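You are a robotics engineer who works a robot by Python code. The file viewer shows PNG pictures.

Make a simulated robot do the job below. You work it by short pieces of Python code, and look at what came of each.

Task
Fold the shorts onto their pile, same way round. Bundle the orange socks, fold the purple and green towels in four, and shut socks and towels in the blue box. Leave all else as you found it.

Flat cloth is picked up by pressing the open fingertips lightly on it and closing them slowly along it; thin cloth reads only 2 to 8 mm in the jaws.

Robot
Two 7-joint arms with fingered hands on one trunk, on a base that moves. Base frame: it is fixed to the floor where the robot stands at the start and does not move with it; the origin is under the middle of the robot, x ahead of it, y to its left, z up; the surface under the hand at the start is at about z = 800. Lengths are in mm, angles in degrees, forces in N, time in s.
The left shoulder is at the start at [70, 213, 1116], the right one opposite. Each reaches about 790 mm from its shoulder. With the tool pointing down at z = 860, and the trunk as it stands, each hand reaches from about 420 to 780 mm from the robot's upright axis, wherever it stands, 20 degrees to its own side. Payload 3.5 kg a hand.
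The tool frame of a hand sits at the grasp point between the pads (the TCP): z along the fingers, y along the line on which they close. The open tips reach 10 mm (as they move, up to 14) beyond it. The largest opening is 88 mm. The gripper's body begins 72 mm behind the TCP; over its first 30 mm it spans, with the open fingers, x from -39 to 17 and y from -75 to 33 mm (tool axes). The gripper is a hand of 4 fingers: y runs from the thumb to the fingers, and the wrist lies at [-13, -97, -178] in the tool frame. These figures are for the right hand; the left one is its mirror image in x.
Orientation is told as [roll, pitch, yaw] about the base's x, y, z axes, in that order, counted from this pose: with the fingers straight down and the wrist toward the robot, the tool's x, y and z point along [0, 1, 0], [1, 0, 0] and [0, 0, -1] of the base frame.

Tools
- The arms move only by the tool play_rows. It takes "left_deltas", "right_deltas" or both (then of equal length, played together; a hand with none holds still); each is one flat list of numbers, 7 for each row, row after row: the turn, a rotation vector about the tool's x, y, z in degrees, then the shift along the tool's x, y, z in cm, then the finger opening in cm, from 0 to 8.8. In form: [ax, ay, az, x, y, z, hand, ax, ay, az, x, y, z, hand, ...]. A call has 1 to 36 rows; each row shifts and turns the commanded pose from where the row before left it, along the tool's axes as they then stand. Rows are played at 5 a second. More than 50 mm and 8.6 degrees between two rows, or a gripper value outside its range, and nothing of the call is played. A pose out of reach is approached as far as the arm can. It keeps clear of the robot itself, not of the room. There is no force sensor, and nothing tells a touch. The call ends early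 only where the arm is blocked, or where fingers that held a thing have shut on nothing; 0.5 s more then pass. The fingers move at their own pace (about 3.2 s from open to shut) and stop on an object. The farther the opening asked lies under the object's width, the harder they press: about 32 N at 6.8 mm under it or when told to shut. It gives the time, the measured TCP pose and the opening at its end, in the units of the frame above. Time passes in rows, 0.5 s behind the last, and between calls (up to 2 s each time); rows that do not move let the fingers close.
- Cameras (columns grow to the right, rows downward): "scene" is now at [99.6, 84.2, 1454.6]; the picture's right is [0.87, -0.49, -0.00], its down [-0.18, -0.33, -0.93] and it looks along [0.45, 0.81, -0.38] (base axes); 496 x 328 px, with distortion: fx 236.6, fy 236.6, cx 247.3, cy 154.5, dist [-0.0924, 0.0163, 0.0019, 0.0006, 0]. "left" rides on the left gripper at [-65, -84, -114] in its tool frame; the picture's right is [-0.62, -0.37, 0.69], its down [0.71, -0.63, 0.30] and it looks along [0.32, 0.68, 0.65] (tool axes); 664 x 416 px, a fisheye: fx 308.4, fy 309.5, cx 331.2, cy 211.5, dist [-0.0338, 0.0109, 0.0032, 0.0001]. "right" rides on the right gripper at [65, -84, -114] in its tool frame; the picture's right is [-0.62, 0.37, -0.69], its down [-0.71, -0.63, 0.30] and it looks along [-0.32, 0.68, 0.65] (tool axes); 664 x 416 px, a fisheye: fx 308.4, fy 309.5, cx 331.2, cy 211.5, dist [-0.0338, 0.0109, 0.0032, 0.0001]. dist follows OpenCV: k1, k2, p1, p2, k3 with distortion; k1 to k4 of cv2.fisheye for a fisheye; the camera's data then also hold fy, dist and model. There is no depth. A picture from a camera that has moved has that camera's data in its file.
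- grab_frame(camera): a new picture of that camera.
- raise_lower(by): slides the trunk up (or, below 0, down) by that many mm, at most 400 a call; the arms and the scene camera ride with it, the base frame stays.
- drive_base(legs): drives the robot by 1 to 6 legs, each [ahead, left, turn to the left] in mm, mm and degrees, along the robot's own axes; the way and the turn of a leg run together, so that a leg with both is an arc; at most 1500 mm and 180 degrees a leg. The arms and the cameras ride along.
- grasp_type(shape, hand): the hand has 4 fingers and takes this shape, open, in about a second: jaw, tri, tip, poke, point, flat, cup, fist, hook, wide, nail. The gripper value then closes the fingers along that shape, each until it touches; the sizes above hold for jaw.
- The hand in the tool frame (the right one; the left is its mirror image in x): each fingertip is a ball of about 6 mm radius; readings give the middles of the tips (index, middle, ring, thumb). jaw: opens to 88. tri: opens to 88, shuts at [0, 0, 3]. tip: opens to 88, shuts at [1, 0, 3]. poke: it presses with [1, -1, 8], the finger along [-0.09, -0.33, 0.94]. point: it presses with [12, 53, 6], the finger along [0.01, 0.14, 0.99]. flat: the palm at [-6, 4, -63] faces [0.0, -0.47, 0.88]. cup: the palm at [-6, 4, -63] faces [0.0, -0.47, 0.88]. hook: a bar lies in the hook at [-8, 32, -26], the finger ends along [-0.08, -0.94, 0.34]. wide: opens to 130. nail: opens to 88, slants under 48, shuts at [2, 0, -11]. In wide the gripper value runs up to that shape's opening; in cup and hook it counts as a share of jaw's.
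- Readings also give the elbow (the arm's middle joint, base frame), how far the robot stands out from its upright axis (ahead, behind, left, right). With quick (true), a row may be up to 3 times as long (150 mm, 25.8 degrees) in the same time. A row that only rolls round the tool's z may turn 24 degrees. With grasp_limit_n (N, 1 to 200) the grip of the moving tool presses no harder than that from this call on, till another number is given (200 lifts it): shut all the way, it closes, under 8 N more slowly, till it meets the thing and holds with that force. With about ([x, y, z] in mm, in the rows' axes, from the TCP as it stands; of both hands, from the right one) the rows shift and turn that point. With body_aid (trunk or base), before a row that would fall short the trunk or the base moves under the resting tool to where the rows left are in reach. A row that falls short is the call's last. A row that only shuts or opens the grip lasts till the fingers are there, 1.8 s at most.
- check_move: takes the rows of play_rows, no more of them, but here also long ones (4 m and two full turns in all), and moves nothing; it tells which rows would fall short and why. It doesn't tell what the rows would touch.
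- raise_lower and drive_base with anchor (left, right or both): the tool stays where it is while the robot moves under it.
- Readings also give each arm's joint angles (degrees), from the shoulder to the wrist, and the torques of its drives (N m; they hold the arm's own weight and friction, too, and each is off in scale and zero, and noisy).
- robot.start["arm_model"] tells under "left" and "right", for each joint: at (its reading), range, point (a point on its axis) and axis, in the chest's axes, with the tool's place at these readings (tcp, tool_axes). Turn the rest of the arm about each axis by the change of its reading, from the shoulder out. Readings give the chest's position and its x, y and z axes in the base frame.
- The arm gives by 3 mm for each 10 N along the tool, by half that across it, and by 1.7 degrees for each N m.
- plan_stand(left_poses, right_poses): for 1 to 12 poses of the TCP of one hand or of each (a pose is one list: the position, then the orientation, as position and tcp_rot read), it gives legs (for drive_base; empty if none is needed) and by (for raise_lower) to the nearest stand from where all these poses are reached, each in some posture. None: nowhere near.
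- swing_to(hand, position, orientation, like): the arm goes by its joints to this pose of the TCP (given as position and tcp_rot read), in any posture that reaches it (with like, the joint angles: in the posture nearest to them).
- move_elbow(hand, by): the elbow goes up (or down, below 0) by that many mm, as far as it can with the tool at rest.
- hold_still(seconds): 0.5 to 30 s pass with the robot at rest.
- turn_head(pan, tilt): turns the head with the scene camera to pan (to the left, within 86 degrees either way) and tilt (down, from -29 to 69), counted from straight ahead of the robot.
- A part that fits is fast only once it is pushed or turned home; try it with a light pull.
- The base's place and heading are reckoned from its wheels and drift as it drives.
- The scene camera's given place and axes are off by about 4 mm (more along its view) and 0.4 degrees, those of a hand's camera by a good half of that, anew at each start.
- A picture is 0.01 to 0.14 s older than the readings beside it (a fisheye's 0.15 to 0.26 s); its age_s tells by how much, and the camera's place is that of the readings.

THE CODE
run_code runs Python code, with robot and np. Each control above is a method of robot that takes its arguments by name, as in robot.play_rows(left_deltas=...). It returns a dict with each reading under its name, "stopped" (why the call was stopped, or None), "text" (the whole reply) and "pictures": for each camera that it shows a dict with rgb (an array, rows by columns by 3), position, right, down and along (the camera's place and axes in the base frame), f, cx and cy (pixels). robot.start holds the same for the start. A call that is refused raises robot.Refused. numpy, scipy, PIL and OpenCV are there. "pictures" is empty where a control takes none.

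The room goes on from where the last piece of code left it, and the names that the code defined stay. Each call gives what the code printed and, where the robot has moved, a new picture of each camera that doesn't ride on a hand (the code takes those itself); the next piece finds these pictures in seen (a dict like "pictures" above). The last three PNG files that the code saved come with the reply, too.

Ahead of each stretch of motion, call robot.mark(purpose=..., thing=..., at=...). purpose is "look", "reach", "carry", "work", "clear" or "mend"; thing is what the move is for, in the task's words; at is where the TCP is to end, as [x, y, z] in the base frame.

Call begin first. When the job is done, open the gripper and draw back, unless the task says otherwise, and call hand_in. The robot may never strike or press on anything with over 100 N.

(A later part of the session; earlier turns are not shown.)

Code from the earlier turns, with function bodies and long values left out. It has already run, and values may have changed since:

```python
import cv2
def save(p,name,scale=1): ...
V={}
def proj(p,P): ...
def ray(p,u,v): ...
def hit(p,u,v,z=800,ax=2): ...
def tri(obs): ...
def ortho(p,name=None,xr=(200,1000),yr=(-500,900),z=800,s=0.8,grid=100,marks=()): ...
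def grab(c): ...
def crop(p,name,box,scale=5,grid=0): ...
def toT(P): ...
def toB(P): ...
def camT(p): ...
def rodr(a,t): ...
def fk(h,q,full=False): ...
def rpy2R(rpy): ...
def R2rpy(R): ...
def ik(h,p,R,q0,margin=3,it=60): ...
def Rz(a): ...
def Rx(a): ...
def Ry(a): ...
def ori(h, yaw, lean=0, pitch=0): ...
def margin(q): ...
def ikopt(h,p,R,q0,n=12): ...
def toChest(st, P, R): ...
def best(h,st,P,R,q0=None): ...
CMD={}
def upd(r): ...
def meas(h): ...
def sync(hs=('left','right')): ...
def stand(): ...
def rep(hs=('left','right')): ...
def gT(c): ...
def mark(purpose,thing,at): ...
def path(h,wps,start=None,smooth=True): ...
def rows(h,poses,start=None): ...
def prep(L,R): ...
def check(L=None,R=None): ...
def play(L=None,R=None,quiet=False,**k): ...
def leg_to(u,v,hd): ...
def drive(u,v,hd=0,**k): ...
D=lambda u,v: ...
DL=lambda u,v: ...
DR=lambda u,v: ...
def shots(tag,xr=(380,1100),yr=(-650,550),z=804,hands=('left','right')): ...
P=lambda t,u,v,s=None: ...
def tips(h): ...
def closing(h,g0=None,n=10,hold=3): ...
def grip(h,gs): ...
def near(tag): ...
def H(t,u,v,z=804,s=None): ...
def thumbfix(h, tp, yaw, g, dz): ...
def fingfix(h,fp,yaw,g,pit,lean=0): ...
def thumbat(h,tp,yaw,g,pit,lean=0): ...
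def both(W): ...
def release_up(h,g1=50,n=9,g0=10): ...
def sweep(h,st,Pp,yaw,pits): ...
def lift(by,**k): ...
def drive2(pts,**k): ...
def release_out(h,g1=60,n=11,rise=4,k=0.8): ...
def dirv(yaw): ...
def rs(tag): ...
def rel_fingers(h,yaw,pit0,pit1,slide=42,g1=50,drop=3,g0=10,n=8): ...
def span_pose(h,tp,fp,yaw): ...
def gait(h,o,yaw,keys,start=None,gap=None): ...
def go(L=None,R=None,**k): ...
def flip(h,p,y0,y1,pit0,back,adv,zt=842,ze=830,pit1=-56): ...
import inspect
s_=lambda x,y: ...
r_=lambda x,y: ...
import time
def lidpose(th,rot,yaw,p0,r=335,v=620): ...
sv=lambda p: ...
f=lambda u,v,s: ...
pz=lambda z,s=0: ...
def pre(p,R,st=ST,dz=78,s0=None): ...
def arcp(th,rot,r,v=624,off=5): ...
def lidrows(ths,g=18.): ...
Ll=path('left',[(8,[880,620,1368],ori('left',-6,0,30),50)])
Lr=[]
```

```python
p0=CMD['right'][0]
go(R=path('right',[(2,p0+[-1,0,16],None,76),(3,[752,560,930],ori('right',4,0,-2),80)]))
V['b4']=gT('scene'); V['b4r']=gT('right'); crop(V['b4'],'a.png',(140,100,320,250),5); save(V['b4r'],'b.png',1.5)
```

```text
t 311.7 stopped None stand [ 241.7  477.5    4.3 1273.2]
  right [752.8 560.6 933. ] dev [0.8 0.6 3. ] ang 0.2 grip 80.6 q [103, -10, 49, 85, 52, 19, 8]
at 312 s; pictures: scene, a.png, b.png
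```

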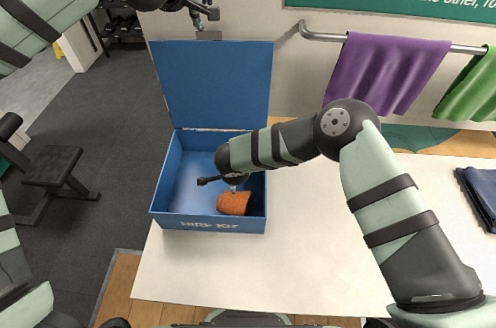

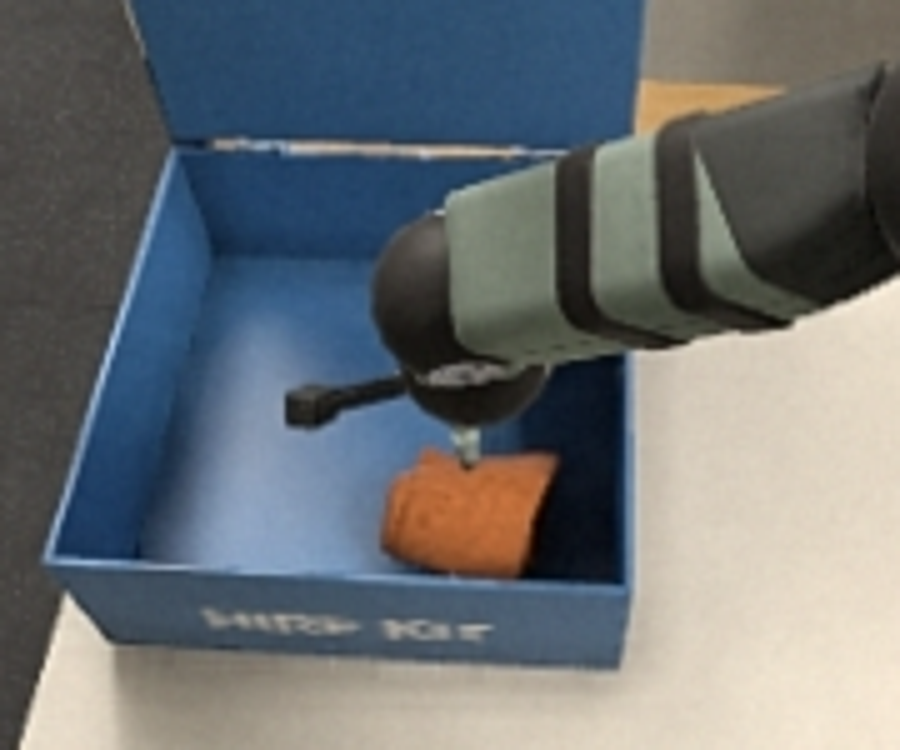

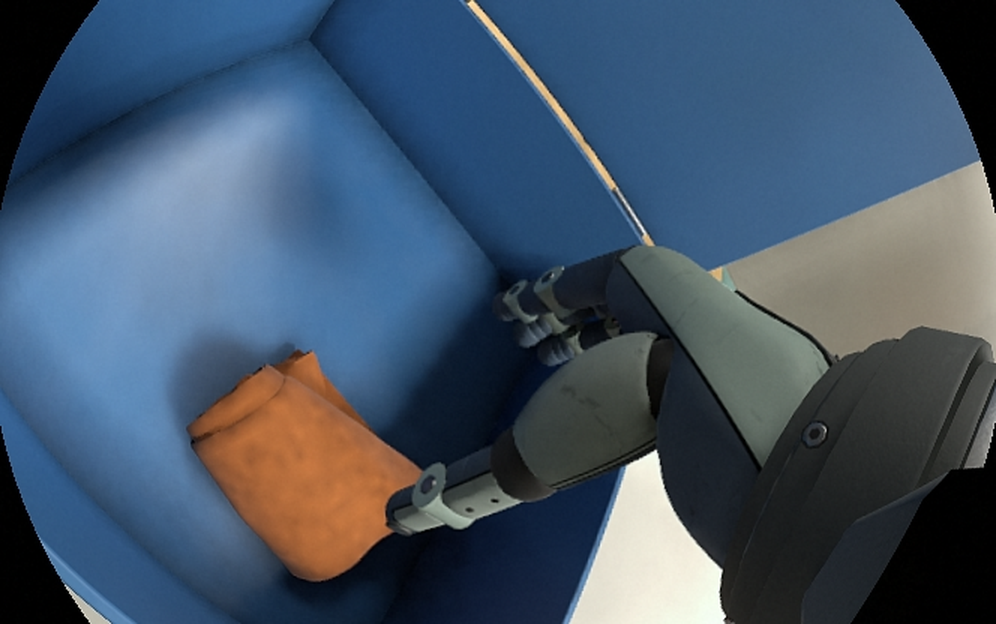

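```python
crop(V['b0l'],'a.png',(540,0,664,240),4.5,grid=20); crop(V['a9l'],'b.png',(540,0,664,200),4.5,grid=20); crop(V['b4'],'c.png',(280,10,496,140),5,grid=20)
```

```text
at 312 s; pictures: a.png, b.png, c.png
```

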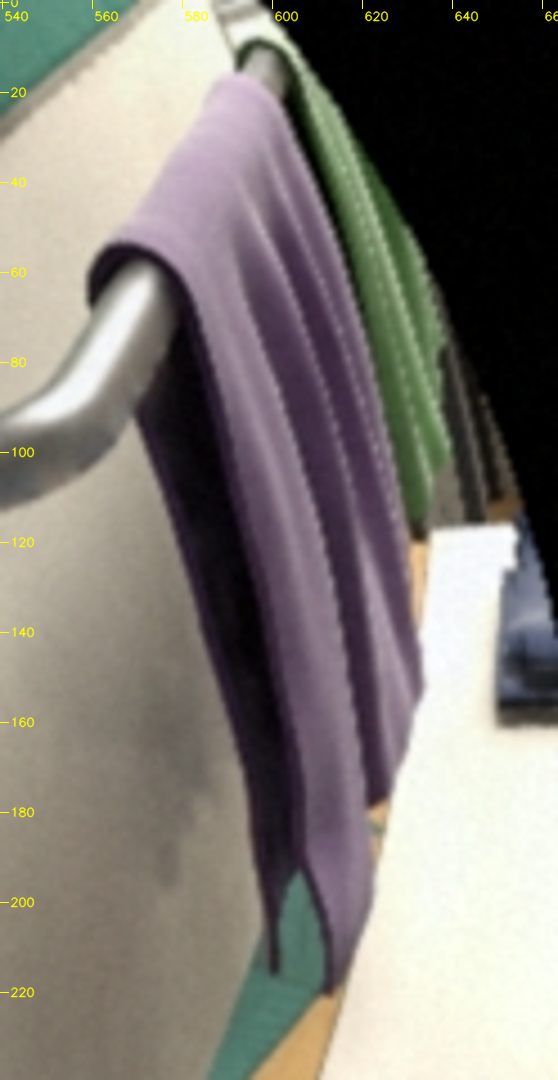

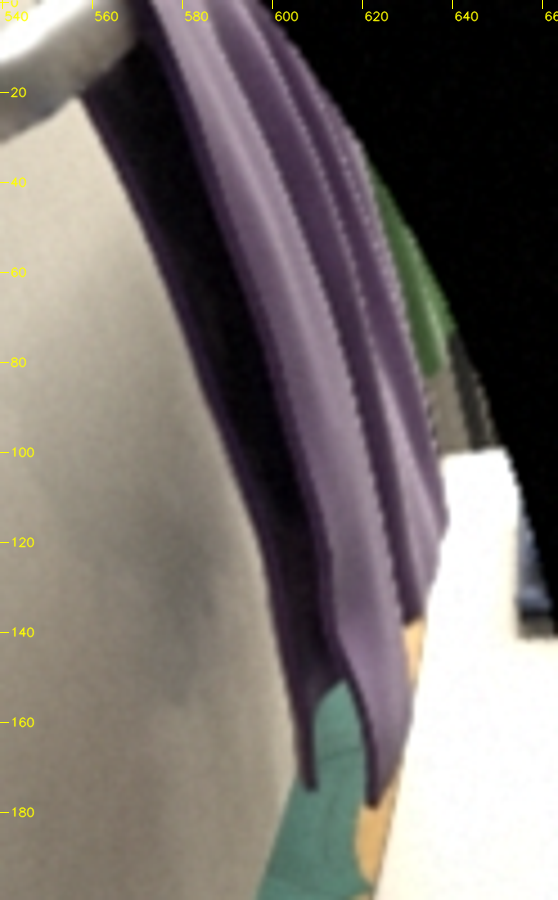

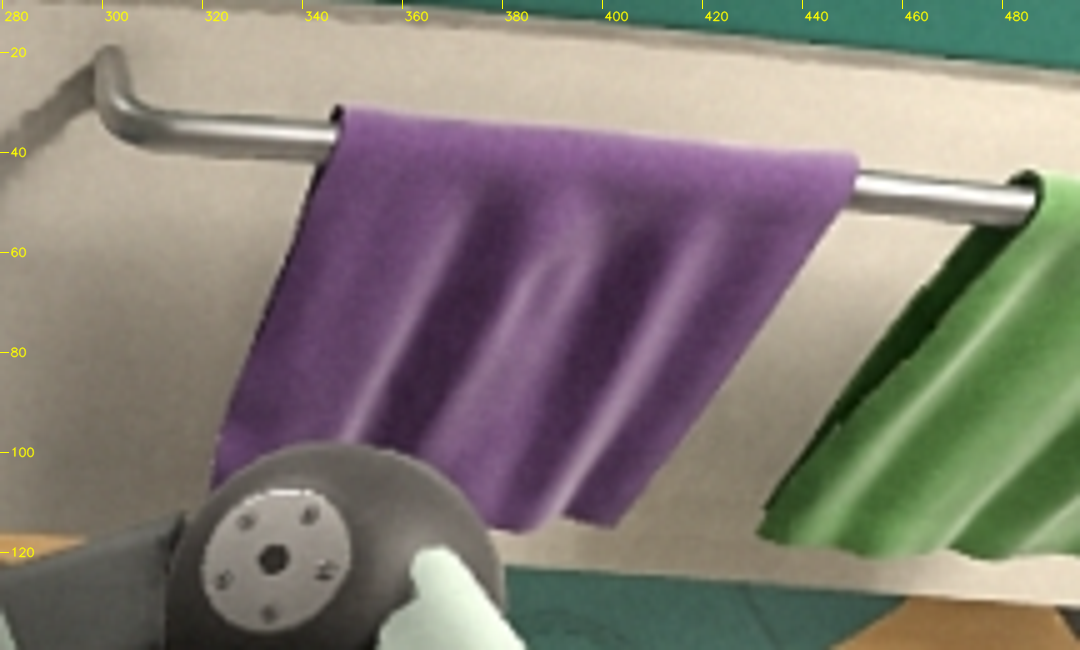

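```python
b_=lambda x,y:(V['b0l'],540+x/4.5-.5,y/4.5-.5); a_=lambda x,y:(V['a9l'],540+x/4.5-.5,y/4.5-.5); c_=lambda x,y:(V['b4'],280+x/5-.5,10+y/5-.5)
Ff=tri([b_(326,995),a_(370,806),P('a4l',644,221),P('a5l',616,211)]); print('front LB',Ff)
def onv(ob,v):
    o_,d_=ray(*ob); return (o_+d_*(v-o_[1])/d_[1]).round(1)
for v_ in (285,295,305): print(v_,'front',onv(b_(326,995),v_),'back',onv(b_(274,975),v_),'top',onv(b_(120,243),v_),'back side',onv(b_(87,285),v_),'front side',onv(b_(190,290),v_))
print('top L',tri([b_(120,243),c_(340,106)]),'top R',tri([b_(238,72),c_(858,156)]),'green top L',tri([b_(262,38),c_(1028,172)]))
print('rail',tri([b_(135,295),c_(335,141)]))
```

```text
front LB (array([ 936.4,  301.6, 1078.1]), [4.8, 4.6, 4.7, 4.9])
285 front [ 937.7  285.  1068.8] back [ 958.   285.  1074.7] top [ 948.5  285.  1317.9] back side [ 963.5  285.  1308.8] front side [ 933.1  285.  1301.8]
295 front [ 934.5  295.  1077.5] back [ 954.3  295.  1083.2] top [ 945.1  295.  1320. ] back side [ 959.6  295.  1311.1] front side [ 930.1  295.  1304.3]
305 front [ 931.3  305.  1086.1] back [ 950.6  305.  1091.7] top [ 941.6  305.  1322.1] back side [ 955.8  305.  1313.5] front side [ 927.   305.  1306.8]
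top L (array([ 945.7,  295.1, 1321.8]), [1.9, 1.9]) top R (array([ 948.2,   35.7, 1322.6]), [0.8, 0.8]) green top L (array([ 947.8,  -52.5, 1324. ]), [1.0, 1.0])
rail (array([ 947.9,  291.7, 1305.4]), [0.4, 0.4])
at 312 s; pictures: none, as the robot has not moved
```

```python
def two(c,a,half=90,out=9,pit=0,z=806):
    c=np.array([c[0],c[1],z],float); return {'left':(c+half*dirv(a+90),ori('left',a-out,0,pit)),'right':(c-half*dirv(a+90),ori('right',a+out,0,pit))}
def mg(st,T): return min(best(h,st,*T[h])[0] for h in T)
t0=time.time()
for cz in (1197,1275):
  st=(0,0,0,cz); print('chest',cz)
  for a_2 in (30,45,60):
    print(' skew',a_2)
    for D in (480,540,600,660):
        row=[]
        for b in (-15,0,15,30):
            c=D*dirv(b)
            m1=min(mg(st,two(c-125*dirv(a_2),a_2,pit=33,z=815)),mg(st,two(c+110*dirv(a_2),a_2,pit=25,z=1060)))
            m2=mg(st,two(c,a_2,pit=2))
            row.append((b,round(m1),round(m2)))
        print('  D',D,row)
print(time.time()-t0)
```

```text
chest 1197
 skew 30
  D 480 [(-15, -60, -4), (0, -112, 16), (15, -50, 23), (30, -49, 16)]
  D 540 [(-15, -26, 4), (0, -86, 21), (15, -20, 29), (30, -19, 11)]
  D 600 [(-15, -3, 13), (0, -60, 25), (15, 7, 14), (30, -33, -24)]
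  D 660 [(-15, -17, -2), (0, -31, -16), (15, -50, -37), (30, -83, -70)]
 skew 45
  D 480 [(-15, -76, -31), (0, -132, 8), (15, -106, 20), (30, -69, 14)]
  D 540 [(-15, -55, -26), (0, -111, 12), (15, -81, 23), (30, -40, 3)]
  D 600 [(-15, -57, 9), (0, -89, 15), (15, -56, -15), (30, -59, -43)]
  D 660 [(-15, -72, -36), (0, -56, -49), (15, -79, -66), (30, -110, -89)]
 skew 60
  D 480 [(-15, -107, -55), (0, -154, -2), (15, -113, 14), (30, -92, 11)]
  D 540 [(-15, -101, -55), (0, -139, 5), (15, -92, 8), (30, -67, -29)]
  D 600 [(-15, -110, -17), (0, -30, -31), (15, -72, -46), (30, -86, -72)]
  D 660 [(-15, -127, -65), (0, -82, -80), (15, -107, -99), (30, -139, -117)]
chest 1275
 skew 30
  D 480 [(-15, -17, 6), (0, -31, 19), (15, -32, 33), (30, -36, 18)]
  D 540 [(-15, -11, 16), (0, 3, 24), (15, -2, 23), (30, -7, 3)]
  D 600 [(-15, -22, 11), (0, 12, 21), (15, 5, -15), (30, -37, -46)]
  D 660 [(-15, -38, -33), (0, -33, -46), (15, -57, -64), (30, -88, -91)]
 skew 45
  D 480 [(-15, -53, -22), (0, -59, 9), (15, -102, 21), (30, -53, 14)]
  D 540 [(-15, -59, 13), (0, -27, 14), (15, -76, 10), (30, -24, -21)]
  D 600 [(-15, -72, -17), (0, -11, -29), (15, -49, -43), (30, -63, -66)]
  D 660 [(-15, -90, -63), (0, -61, -77), (15, -86, -95), (30, -115, -113)]
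 skew 60
  D 480 [(-15, -98, 9), (0, -45, 3), (15, -112, 14), (30, -89, -5)]
  D 540 [(-15, -108, 3), (0, -21, -14), (15, -90, -30), (30, -63, -50)]
  D 600 [(-15, -123, -43), (0, -38, -60), (15, -68, -73), (30, -92, -93)]
  D 660 [(-15, -142, -91), (0, -87, -107), (15, -114, -127), (30, -142, -141)]
12.807090044021606
at 312 s; pictures: none, as the robot has not moved
```

```python
for st in [(240,165,0,1273),(200,165,0,1273),(240,165,0,1197)]:
    print(st,[(p_,round(mg(st,two((947,165),0,93,9,p_,1307))),round(mg(st,two((880,165),0,93,9,p_+15,1540)))) for p_ in (12,20,28,36)])
def laym(st,c,a): 
    c=np.array([c[0],c[1],0.]); return [round(mg(st,two(c+s*dirv(a),a,93,9,p_,z_))) for s,p_,z_ in ((105,25,1070),(0,28,940),(-125,32,815))]
for a_2,stA in [(20,(90,150,0,1273)),(25,(100,100,5,1273)),(30,(110,50,12,1273)),(30,(120,10,18,1273)),(35,(130,-10,20,1273))]:
    print('lay',a_2,stA,laym(stA,(675,200),a_2))
for a_2 in (20,25,30,35):
    print('pinch',a_2,[(stB,round(mg(stB,two((675,200),a_2-90,88,8,2)))) for stB in [(240,450,-15,1273),(240,480,-22,1273),(220,420,-12,1273),(200,380,-5,1273)]])
print('box',[round(mg((240,628,0,1273),two((u_,628),0,88,9,p_,z_))) for u_,p_,z_ in ((915,20,960),(860,15,890),(795,10,820))])
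```

```text
(240, 165, 0, 1273) [(12, 24, 20), (20, 34, 23), (28, 42, 26), (36, 45, 28)]
(200, 165, 0, 1273) [(12, 15, -3), (20, 24, 22), (28, 35, 30), (36, 42, 32)]
(240, 165, 0, 1197) [(12, 16, -23), (20, 24, 10), (28, 35, 20), (36, 41, 24)]
lay 20 (90, 150, 0, 1273) [38, 37, 17]
lay 25 (100, 100, 5, 1273) [38, 35, 16]
lay 30 (110, 50, 12, 1273) [39, 39, 17]
lay 30 (120, 10, 18, 1273) [45, 42, 22]
lay 35 (130, -10, 20, 1273) [40, 42, 19]
pinch 20 [((240, 450, -15, 1273), 18), ((240, 480, -22, 1273), 20), ((220, 420, -12, 1273), 15), ((200, 380, -5, 1273), -10)]
pinch 25 [((240, 450, -15, 1273), 20), ((240, 480, -22, 1273), 23), ((220, 420, -12, 1273), 18), ((200, 380, -5, 1273), 7)]
pinch 30 [((240, 450, -15, 1273), 23), ((240, 480, -22, 1273), 26), ((220, 420, -12, 1273), 21), ((200, 380, -5, 1273), 15)]
pinch 35 [((240, 450, -15, 1273), 26), ((240, 480, -22, 1273), 29), ((220, 420, -12, 1273), 23), ((200, 380, -5, 1273), 20)]
box [46, 47, 48]
at 312 s; pictures: none, as the robot has not moved
```

```python
STR=(240,165,0)
mark('reach','purple towel',[884,72,1364])
pr,Rr2=pre([884,72,1364],ori('right',9,0,28),st=STR,dz=0)
Lr=path('right',[(3,[765,535,1030],ori('right',6,0,4),80),(6,[830,455,1270],ori('right',11,0,20),80),(4,pr,Rr2,80)])
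go(R=Lr)
upd(robot.grasp_type(shape='jaw',hand='right')); CMD['right'][2]=88.
drive(*STR)
shots('b5')
```

```text
t 315.8 stopped None stand [ 241.7  477.5    4.3 1274.2]
  right [ 890.7  433.5 1366.4] dev [-0.2  0.4  2.4] ang 0.2 grip 80.6 q [145, 21, 55, 85, 44, 3, -29]
t 319.5 stopped None stand [ 242.9  168.9    0.2 1274.1]
  left [ 884.1  258.3 1367.3] dev [-2.3 -0.8 -1.2] ang 0.0 grip 50.2 q [129, 28, 82, 84, 58, 16, -44]
  right [ 883.6   71.9 1366.7] dev [-0.2  0.4  2.4] ang 0.0 grip 83.2 q [145, 21, 55, 85, 44, 3, -29]
at 319 s; pictures: scene, a.png, b.png, c.png
```

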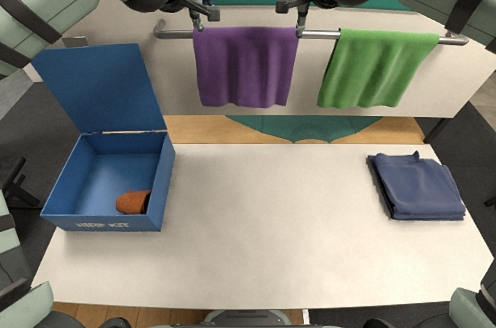

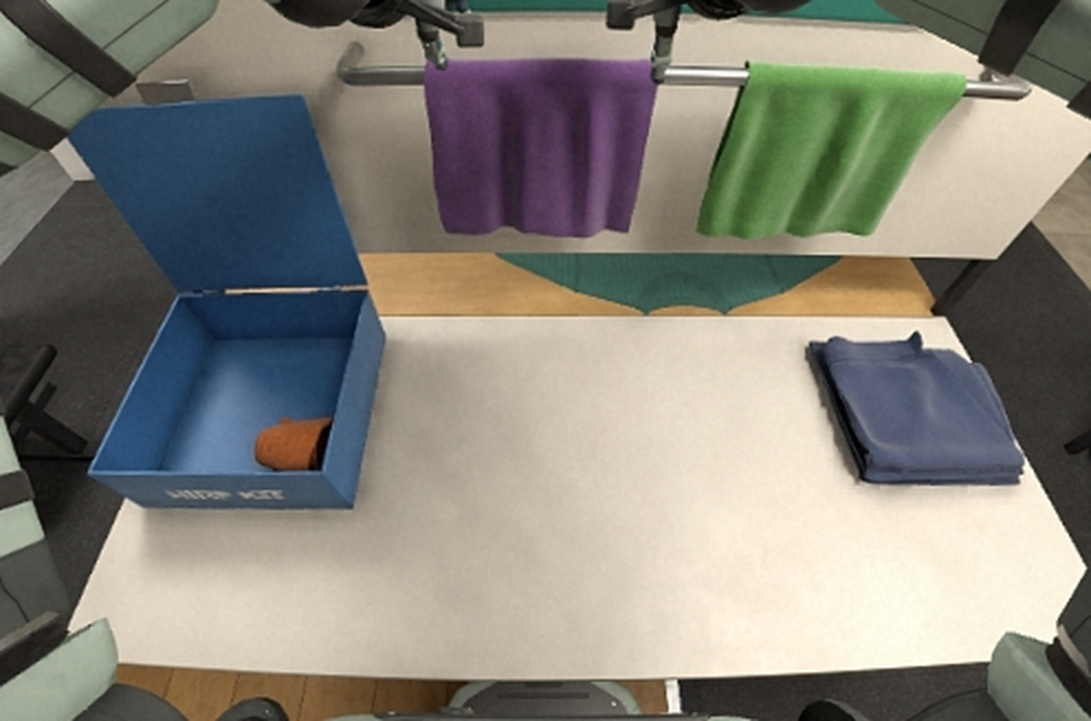

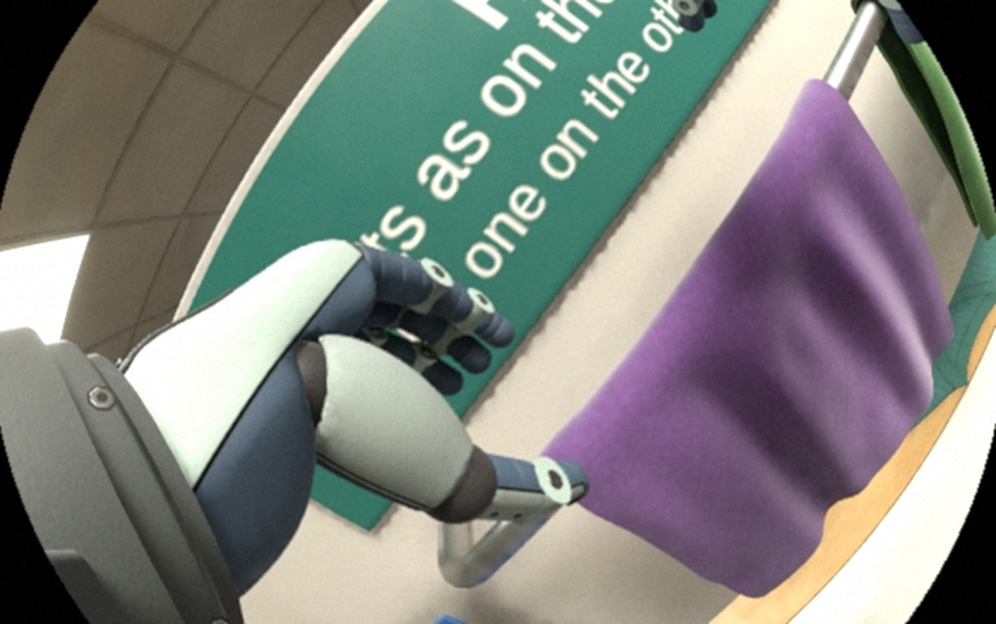

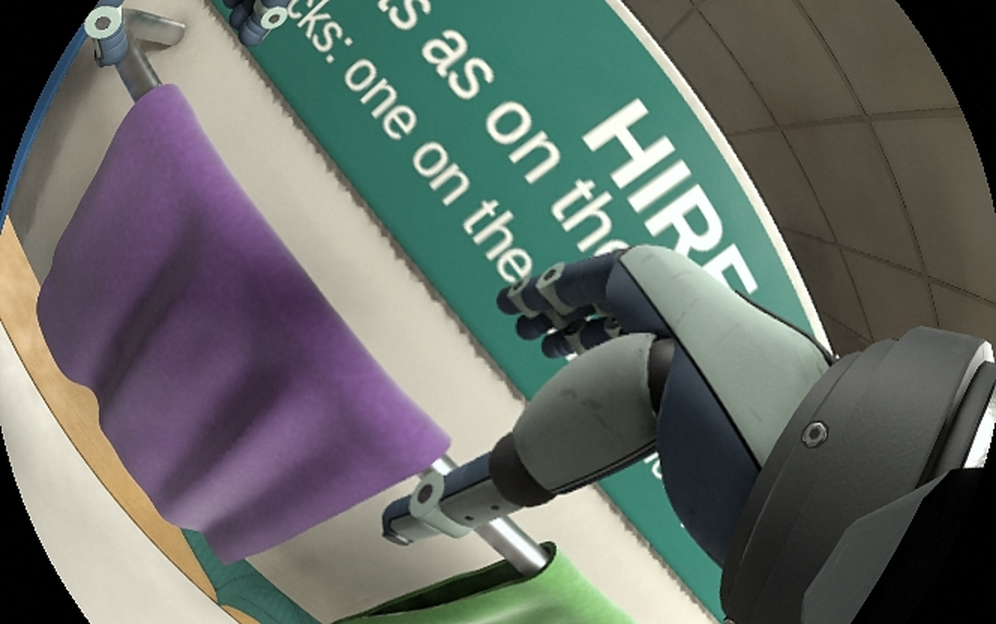

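```python
A='b5'
print('R edge',tri([P(A+'l',836,92),P(A+'r',441,465)]),tri([P(A+'l',836,92),P(A+'r',441,465),P(A,657,76)]))
print('L edge',tri([P(A+'r',148,93),P(A,427,76)]))
print('top R',tri([P(A+'l',812,79),P(A+'r',451,440)]),'top L',tri([P(A+'r',174,85),P(A+'l',545,451)]))
print('green L',tri([P(A+'r',536,563),P(A,748,77)]))
print('bottom',tri([P(A+'l',952,338),P(A+'r',228,564),P(A,628,231)]),tri([P(A+'l',752,598),P(A+'r',38,315),P(A,447,233)]))
print(V['b5l']['position'],V['b5r']['position'])
```

```text
R edge (array([ 929. ,   40. , 1310.1]), [0.3, 0.3]) (array([ 923.5,   44.5, 1313.9]), [0.8, 2.1, 1.4])
L edge (array([ 928.2,  292.2, 1309.1]), [3.5, 3.5])
top R (array([ 929.4,   48.6, 1325.3]), [1.6, 1.6]) top L (array([ 940.8,  289.3, 1315.4]), [0.9, 0.9])
green L (array([ 948.7,  -61.2, 1299.6]), [5.3, 5.3])
bottom (array([ 924.5,   52.3, 1096.3]), [2.5, 1.1, 1.6]) (array([ 927.6,  302.4, 1089.5]), [3.0, 2.9, 1.7])
[ 745.   217.3 1423.3] [ 748.5  115.9 1427.2]
at 319 s; pictures: none, as the robot has not moved
```

```python
for z_ in (1300,1305,1310):
    print(z_,H(A+'l',836,92,z_),H(A+'r',441,465,z_),H(A+'r',536,563,z_),H(A+'r',148,93,z_),H(A,657,76,z_),H(A,427,76,z_),'| a4',H('a4',762,85,z_))
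print('box FRB',H(A,353,508,800),H('a4',581,514,800),'FRT',H(A,357,473,932),H('b4',586,478,932))
print('table back',H(A,400,317,800),H(A,940,317,800),H('a4',600,320,800))
print('sign corner',tri([P(A+'l',375,532),P('b2l',698,110),P('b0l',679,147)]))
print('rail/purple L edge multi',tri([P(A+'r',148,93),P(A,427,76),b_(135,295),c_(335,141)]))
```

```text
1300 [ 946.    23.8 1300. ] [ 944.    33.6 1300. ] [ 939.7  -52.3 1300. ] [ 935.7  299.8 1300. ] [ 955.5   39.  1300. ] [ 956.3  299.3 1300. ] | a4 [ 958.5  287.  1300. ]
1305 [ 937.9   31.6 1305. ] [ 936.3   36.8 1305. ] [ 932.2  -45.7 1305. ] [ 928.3  292.6 1305. ] [ 944.6   41.3 1305. ] [ 945.3  296.8 1305. ] | a4 [ 947.5  290.8 1305. ]
1310 [ 929.7   39.5 1310. ] [ 928.6   40.  1310. ] [ 924.6  -39.1 1310. ] [ 921.   285.4 1310. ] [ 933.6   43.7 1310. ] [ 934.4  294.3 1310. ] | a4 [ 936.5  294.5 1310. ]
box FRB [642.5 457.2 800. ] [640.3 454.3 800. ] FRT [642.5 411.6 932. ] [642.3 456.1 932. ]
table back [1022.5  448.6  800. ] [1027.6 -641.4  800. ] [1021.6  429.9  800. ]
sign corner (array([1014.6,  448.5, 1339. ]), [6.1, 4.7, 1.7])
rail/purple L edge multi (array([ 940.8,  296.8, 1305.6]), [8.1, 1.6, 5.0, 4.2])
at 319 s; pictures: none, as the robot has not moved
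```

```python
mark('reach','purple towel',[932,261,1310])
RL=ori('left',-9,0,18); RR=ori('right',9,0,18)
go(path('left',[(4,[922,262,1347],RL,56)]),path('right',[(4,[920,73,1344],RR,56)]))
shots('b6')
```

```text
t 321.3 stopped None stand [ 242.9  168.9    0.2 1274.1]
  left [ 921.   263.5 1345.1] dev [-1.   1.5 -1.9] ang 0.2 grip 58.9 q [127, 15, 78, 57, 61, 0, -53]
  right [ 921.5   74.3 1345.7] dev [1.5 1.3 1.7] ang 0.2 grip 55.4 q [138, 11, 52, 63, 45, -14, -36]
at 321 s; pictures: scene, a.png, b.png, c.png
```

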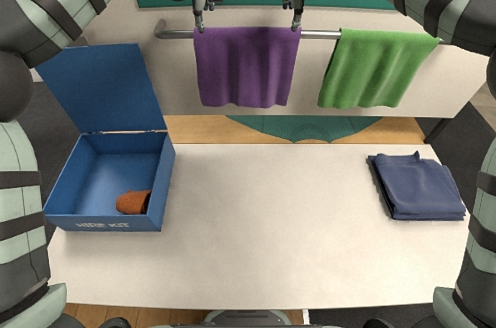

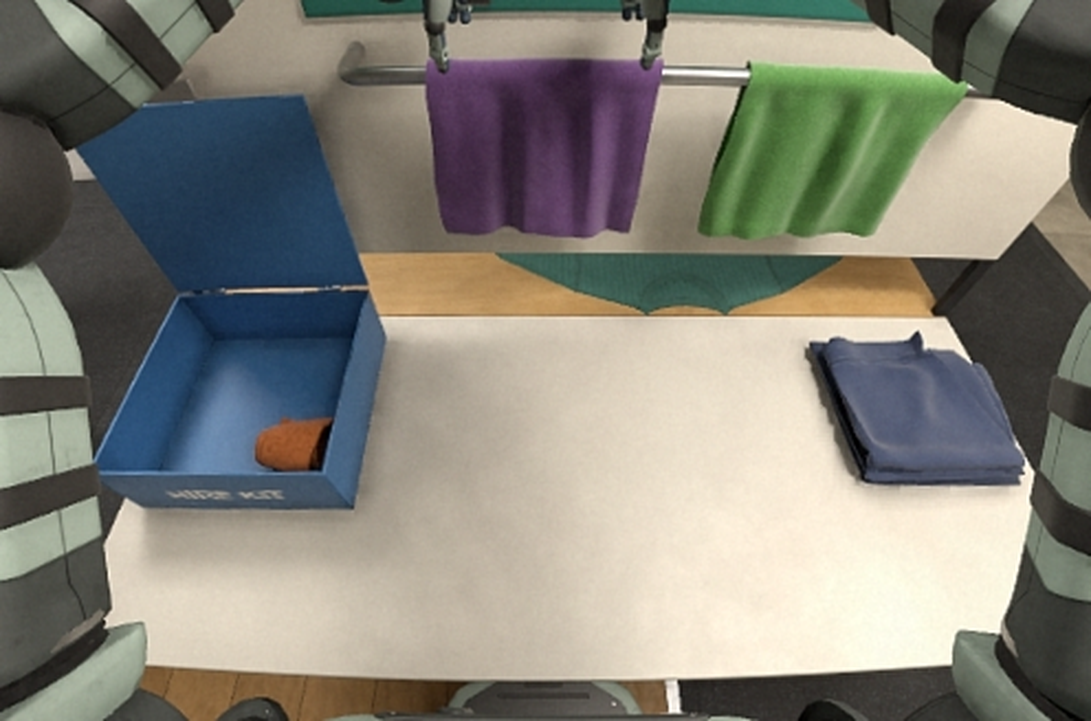

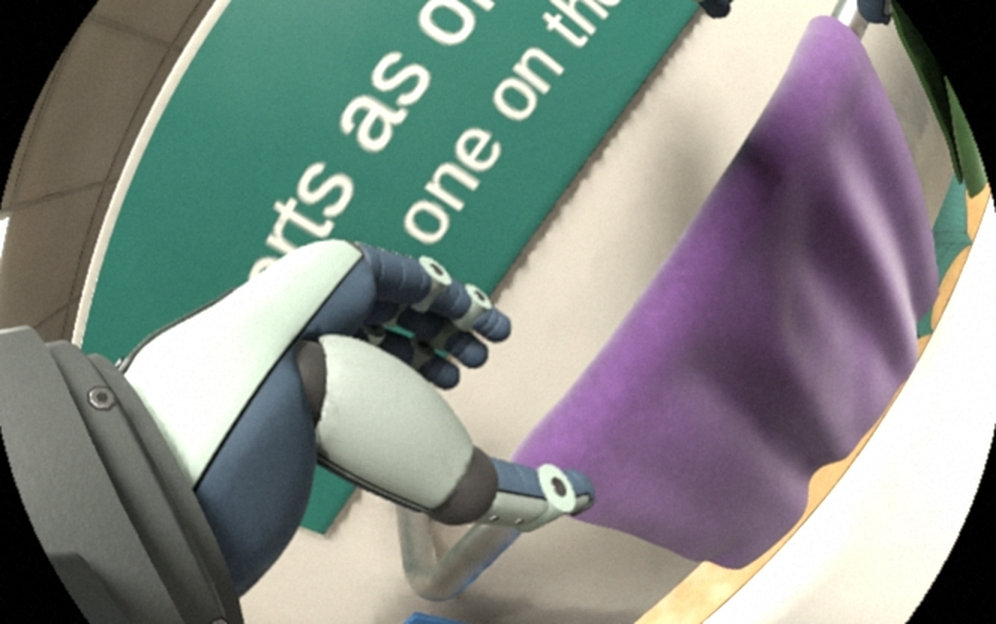

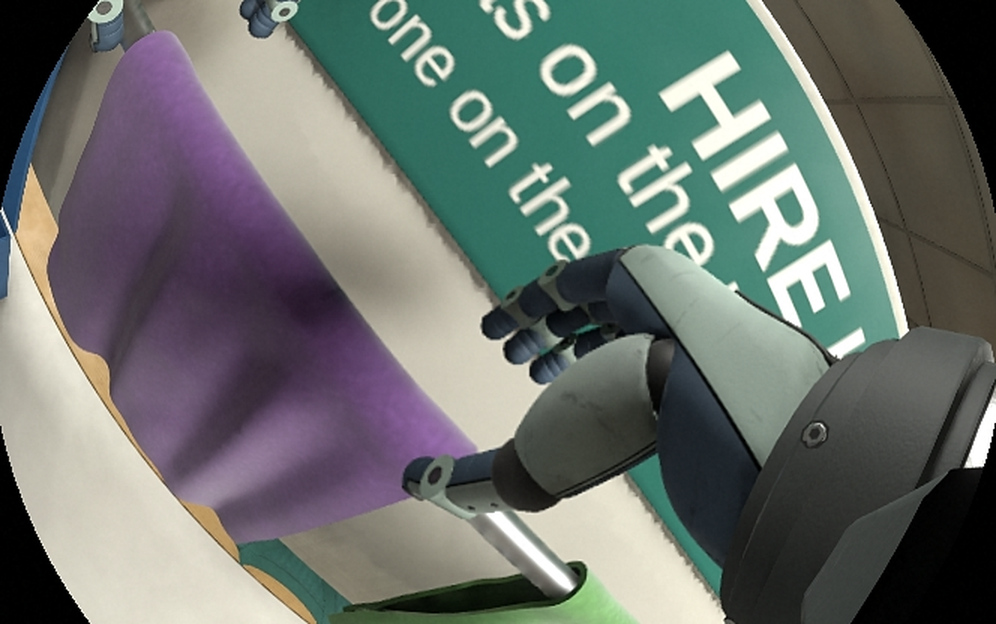

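```python
def line2(ob):
    o_,d_=ray(*ob); n=np.array([-d_[2],d_[0]]); n/=np.linalg.norm(n); return n,n@o_[[0,2]],np.degrees(np.arctan2(-d_[2],d_[0]))
def cmask(p,col):
    hsv=cv2.cvtColor(p['rgb'].astype(np.uint8),cv2.COLOR_RGB2HSV)
    if col=='purple': return (hsv[...,0]>128)&(hsv[...,0]<160)&(hsv[...,1]>55)&(hsv[...,2]>25)
    return (hsv[...,0]>35)&(hsv[...,0]<68)&(hsv[...,1]>70)&(hsv[...,2]>25)
def topsil(tag,col,vr,u0=935):
    p=V[tag]; m=cv2.morphologyEx(cmask(p,col).astype(np.uint8),cv2.MORPH_OPEN,np.ones((3,3),np.uint8)).astype(np.float32); out=[]
    for v_ in np.arange(vr[0],vr[1],8):
        zs=np.arange(1360,1280,-.25); uv=proj(p,np.stack([np.full_like(zs,u0),np.full_like(zs,v_),zs],1)).astype(np.float32)
        val=cv2.remap(m,uv[:,:1],uv[:,1:],cv2.INTER_LINEAR).ravel(); i=np.argmax(val>.5)
        if val[i]>.5: out.append(zs[i])
    z_=np.median(out); o_=p['position']; d_=np.array([u0-o_[0],z_-o_[2]]); d_/=np.linalg.norm(d_); n=np.array([-d_[1],d_[0]])
    return n,n@o_[[0,2]],np.round(out,1)
for s,vr in (('l',(200,275)),('r',(60,140))):
    Ls=[topsil(t_+s,'purple',vr) for t_ in ('b5','b6')]; print(s,[l[2] for l in Ls])
    print('  centre (r=15)',np.linalg.solve([l[0] for l in Ls],[l[1]-15 for l in Ls]), 'given z=1307:',[(l[1]-15-l[0][1]*1307)/l[0][0] for l in Ls])
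for obs in ([P('b5r',515,541),P('b6r',530,548)],[P('b5l',497,547),P('b6l',478,552)]):
    Ls=[line2(o_) for o_ in obs]; print(np.linalg.solve([l[0] for l in Ls],[l[1] for l in Ls]),[l[2] for l in Ls],[(l[1]-l[0][1]*1307)/l[0][0] for l in Ls])
print(tri([P('b5r',536,563),P('b6r',563,586)]),tri([P('b5l',836,92),P('b6l',848,25)]),tri([P('b5r',148,93),P('b6r',139,40)]))
crop(V['b6r'],'a.png',(280,290,440,416),6,grid=10);crop(V['b5r'],'b.png',(250,270,410,396),6,grid=10)
```

```text
l [array([1319. , 1318.5, 1318.2, 1318.2, 1318. , 1317.5, 1317.8, 1318. ,
       1318.8, 1318.5]), array([1320.5, 1320.5, 1320.2, 1319.5, 1319.5, 1319.5, 1319.5, 1319.2,
       1319.2, 1320. ])]
  centre (r=15) [ 932.3 1302.6] given z=1307: [np.float64(924.3471541163617), np.float64(926.6405579975626)]
r [array([1317. , 1316.8, 1316. , 1316. , 1316. , 1316.2, 1316. , 1316.2,
       1316.5, 1316.5]), array([1319.8, 1319.8, 1318.8, 1319. , 1318.5, 1318.2, 1318.5, 1318.5,
       1318.8, 1318.2])]
  centre (r=15) [ 938.2 1296.9] given z=1307: [np.float64(921.2097460120281), np.float64(925.5192084912211)]
[ 946.2 1297.1] [np.float64(33.3413245564261), np.float64(41.44263335692607)] [np.float64(931.1874313894735), np.float64(935.0060055237615)]
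[ 927.8 1304.2] [np.float64(33.080875389956404), np.float64(43.10411243633826)] [np.float64(923.5475910908539), np.float64(924.850552370369)]
(array([ 946.2,  -57.5, 1294.8]), [1.0, 1.0]) (array([ 940.8,   28.6, 1303.6]), [0.4, 0.4]) (array([ 932.7,  297.2, 1302.4]), [0.5, 0.5])
at 321 s; pictures: a.png, b.png
```

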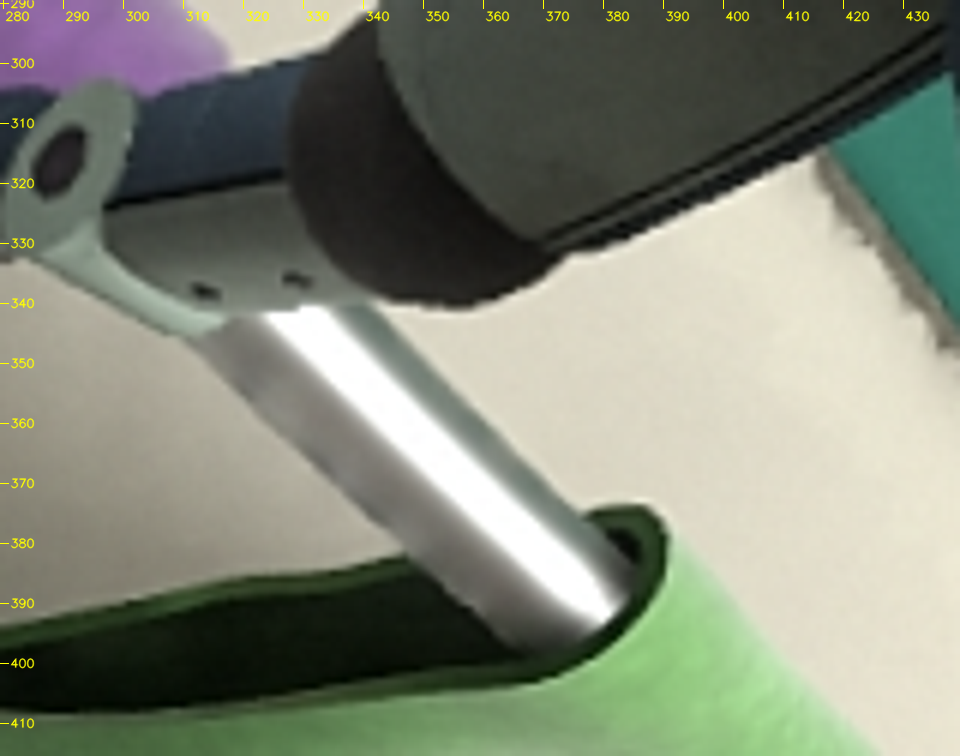

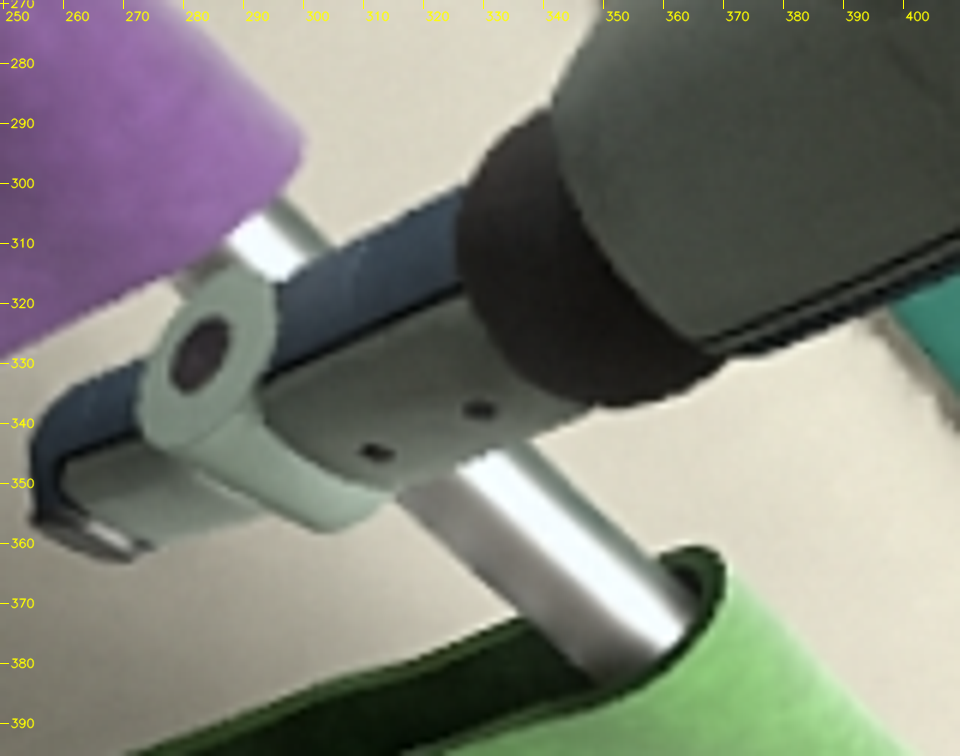

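```python
RL=ori('left',-7.5,0,18); RR=ori('right',10.5,0,18)
go(path('left',[(4,[929.5,261,1311],RL,56),(2,None,None,44)]),path('right',[(4,[935,68,1305],RR,56),(2,None,None,44)]))
shots('b7'); print(np.round(tips('left')),np.round(tips('right')))
```

```text
t 324.7 stopped None stand [ 242.9  168.9    0.2 1274.1]
  left [ 927.6  263.  1309.9] dev [-1.9  2.  -1.1] ang 0.1 grip 44.3 q [124, 17, 77, 62, 59, 4, -50]
  right [ 934.5   69.5 1307.7] dev [-0.5  1.5  2.7] ang 0.2 grip 44.5 q [134, 13, 51, 66, 40, -10, -36]
[[ 955.  255. 1316.]
 [ 956.  268. 1316.]
 [ 957.  282. 1319.]
 [ 902.  267. 1299.]] [[ 960.   79. 1314.]
 [ 964.   66. 1314.]
 [ 966.   51. 1317.]
 [ 908.   64. 1296.]]
at 325 s; pictures: scene, a.png, b.png, c.png
```

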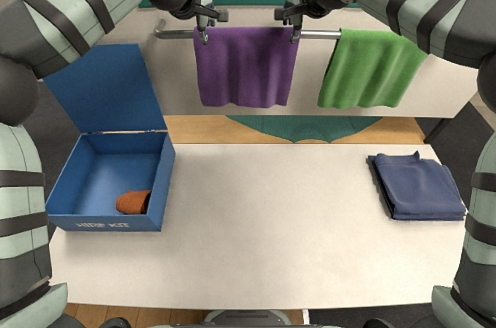

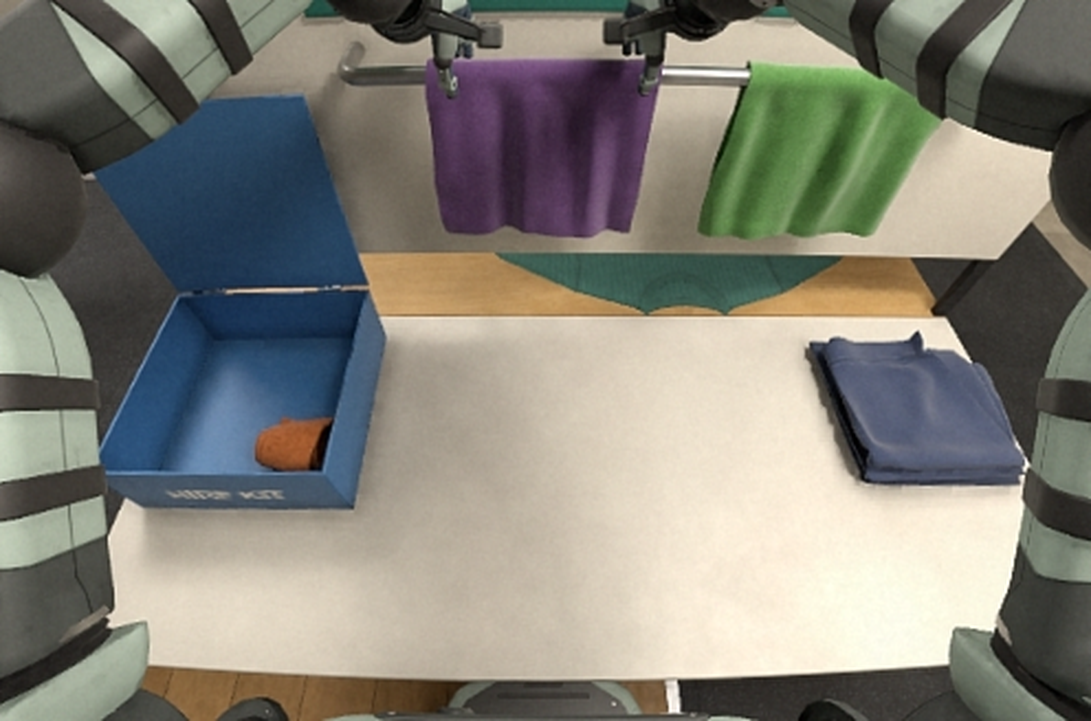

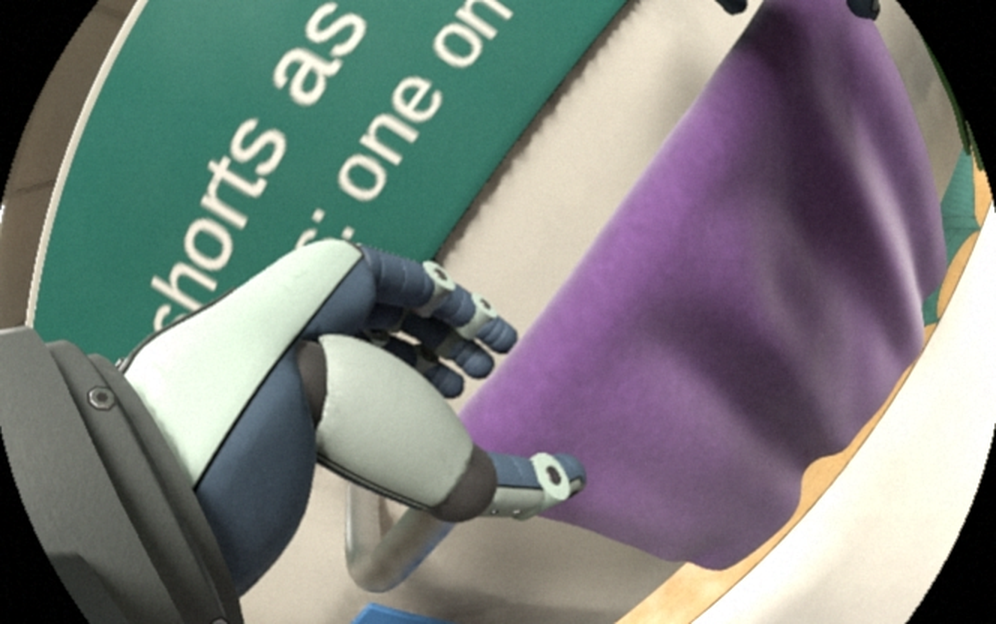

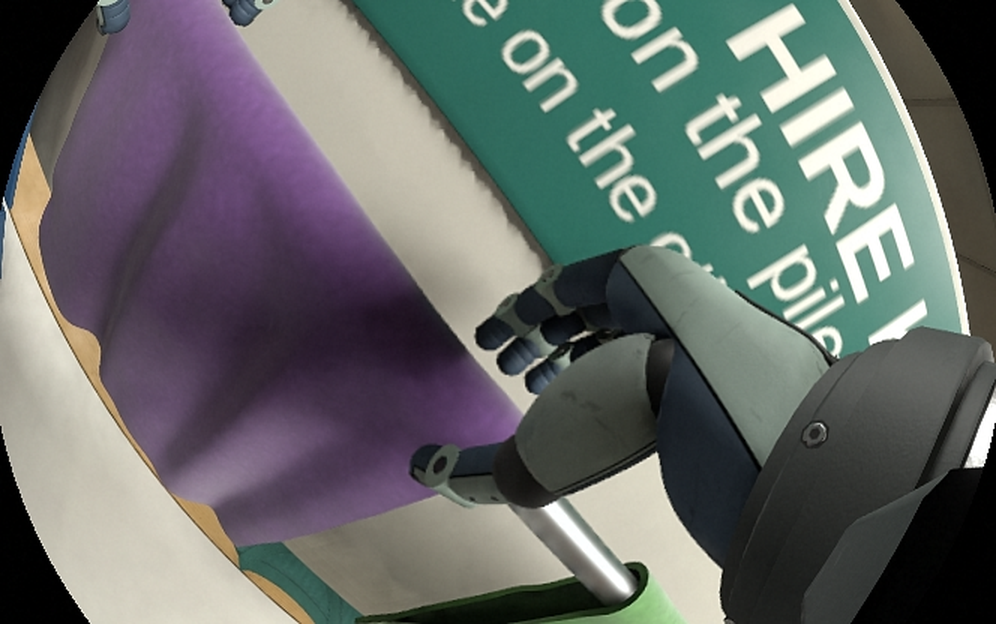

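```python
for s,vr in (('l',(200,250)),('r',(80,140))):
    Ls=[topsil(t_+s,'purple',vr) for t_ in ('b5','b6','b7')]; print(s,[np.median(l[2]) for l in Ls],[np.round(l[0],2) for l in Ls])
    Am=np.array([l[0] for l in Ls]); bm=np.array([l[1]-15 for l in Ls]); x=np.linalg.lstsq(Am,bm,rcond=None)[0]; print('  centre',x,Am@x-bm)
Ls=[line2(o_) for o_ in [P('b5r',515,541),P('b6r',530,548),P('b7r',572,548)]]
print(np.linalg.lstsq([l[0] for l in Ls],[l[1] for l in Ls],rcond=None)[0])
print('thumb cross',tri([P('b7',452,92),P('b7l',570,470),P('b7r',112,22)]),tri([P('b7',646,90),P('b7r',425,466),P('b7l',864,5)]))
print('rail by same cams',tri([P('b7',657,76),P('b5l',836,92)]))
```

```text
l [np.float64(1318.2), np.float64(1319.5), np.float64(1318.2)] [array([0.5, 0.9]), array([0.6, 0.8]), array([0.5, 0.9])]
  centre [ 932.4 1302.5] [-0. -0.  0.]
r [np.float64(1316.2), np.float64(1318.5), np.float64(1315.0)] [array([0.5, 0.9]), array([0.6, 0.8]), array([0.5, 0.9])]
  centre [ 940.5 1294.9] [-0.5  0.   0.5]
[ 952.2 1290.3]
thumb cross (array([ 901.3,  263.1, 1299.6]), [7.2, 2.6, 5.5]) (array([ 908.8,   64.4, 1301.7]), [6.2, 6.3, 1.4])
rail by same cams (array([ 920.9,   48. , 1315.7]), [0.3, 0.3])
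at 325 s; pictures: none, as the robot has not moved
```

```python
pL=CMD['left'][0]+[1.5,0,-2.5]; pR=CMD['right'][0]+[3,0,-6]
go(path('left',[(1,pL,None,38),(1,None,None,32),(1,None,None,26),(3,None,None,0)]),path('right',[(1,pR,None,38),(1,None,None,32),(1,None,None,26),(3,None,None,0)]),grasp_limit_n=8)
near('b8'); print(np.round(tips('left')),np.round(tips('right')))
```

```text
t 328.3 stopped None stand [ 242.9  168.9    0.2 1274.4]
  left [ 927.8  262.5 1310.1] dev [-3.2  1.5  1.6] ang 0.3 grip 14.8 q [124, 16, 76, 61, 59, 4, -50]
  right [ 937.6   69.  1303.1] dev [-0.4  1.   4.1] ang 0.3 grip 22.3 q [133, 13, 51, 65, 40, -10, -37]
[[ 950.  254. 1314.]
 [ 950.  269. 1313.]
 [ 948.  285. 1316.]
 [ 924.  262. 1306.]] [[ 954.   77. 1306.]
 [ 954.   63. 1306.]
 [ 953.   49. 1307.]
 [ 921.   67. 1296.]]
at 330 s; pictures: scene, a.png, b.png
```

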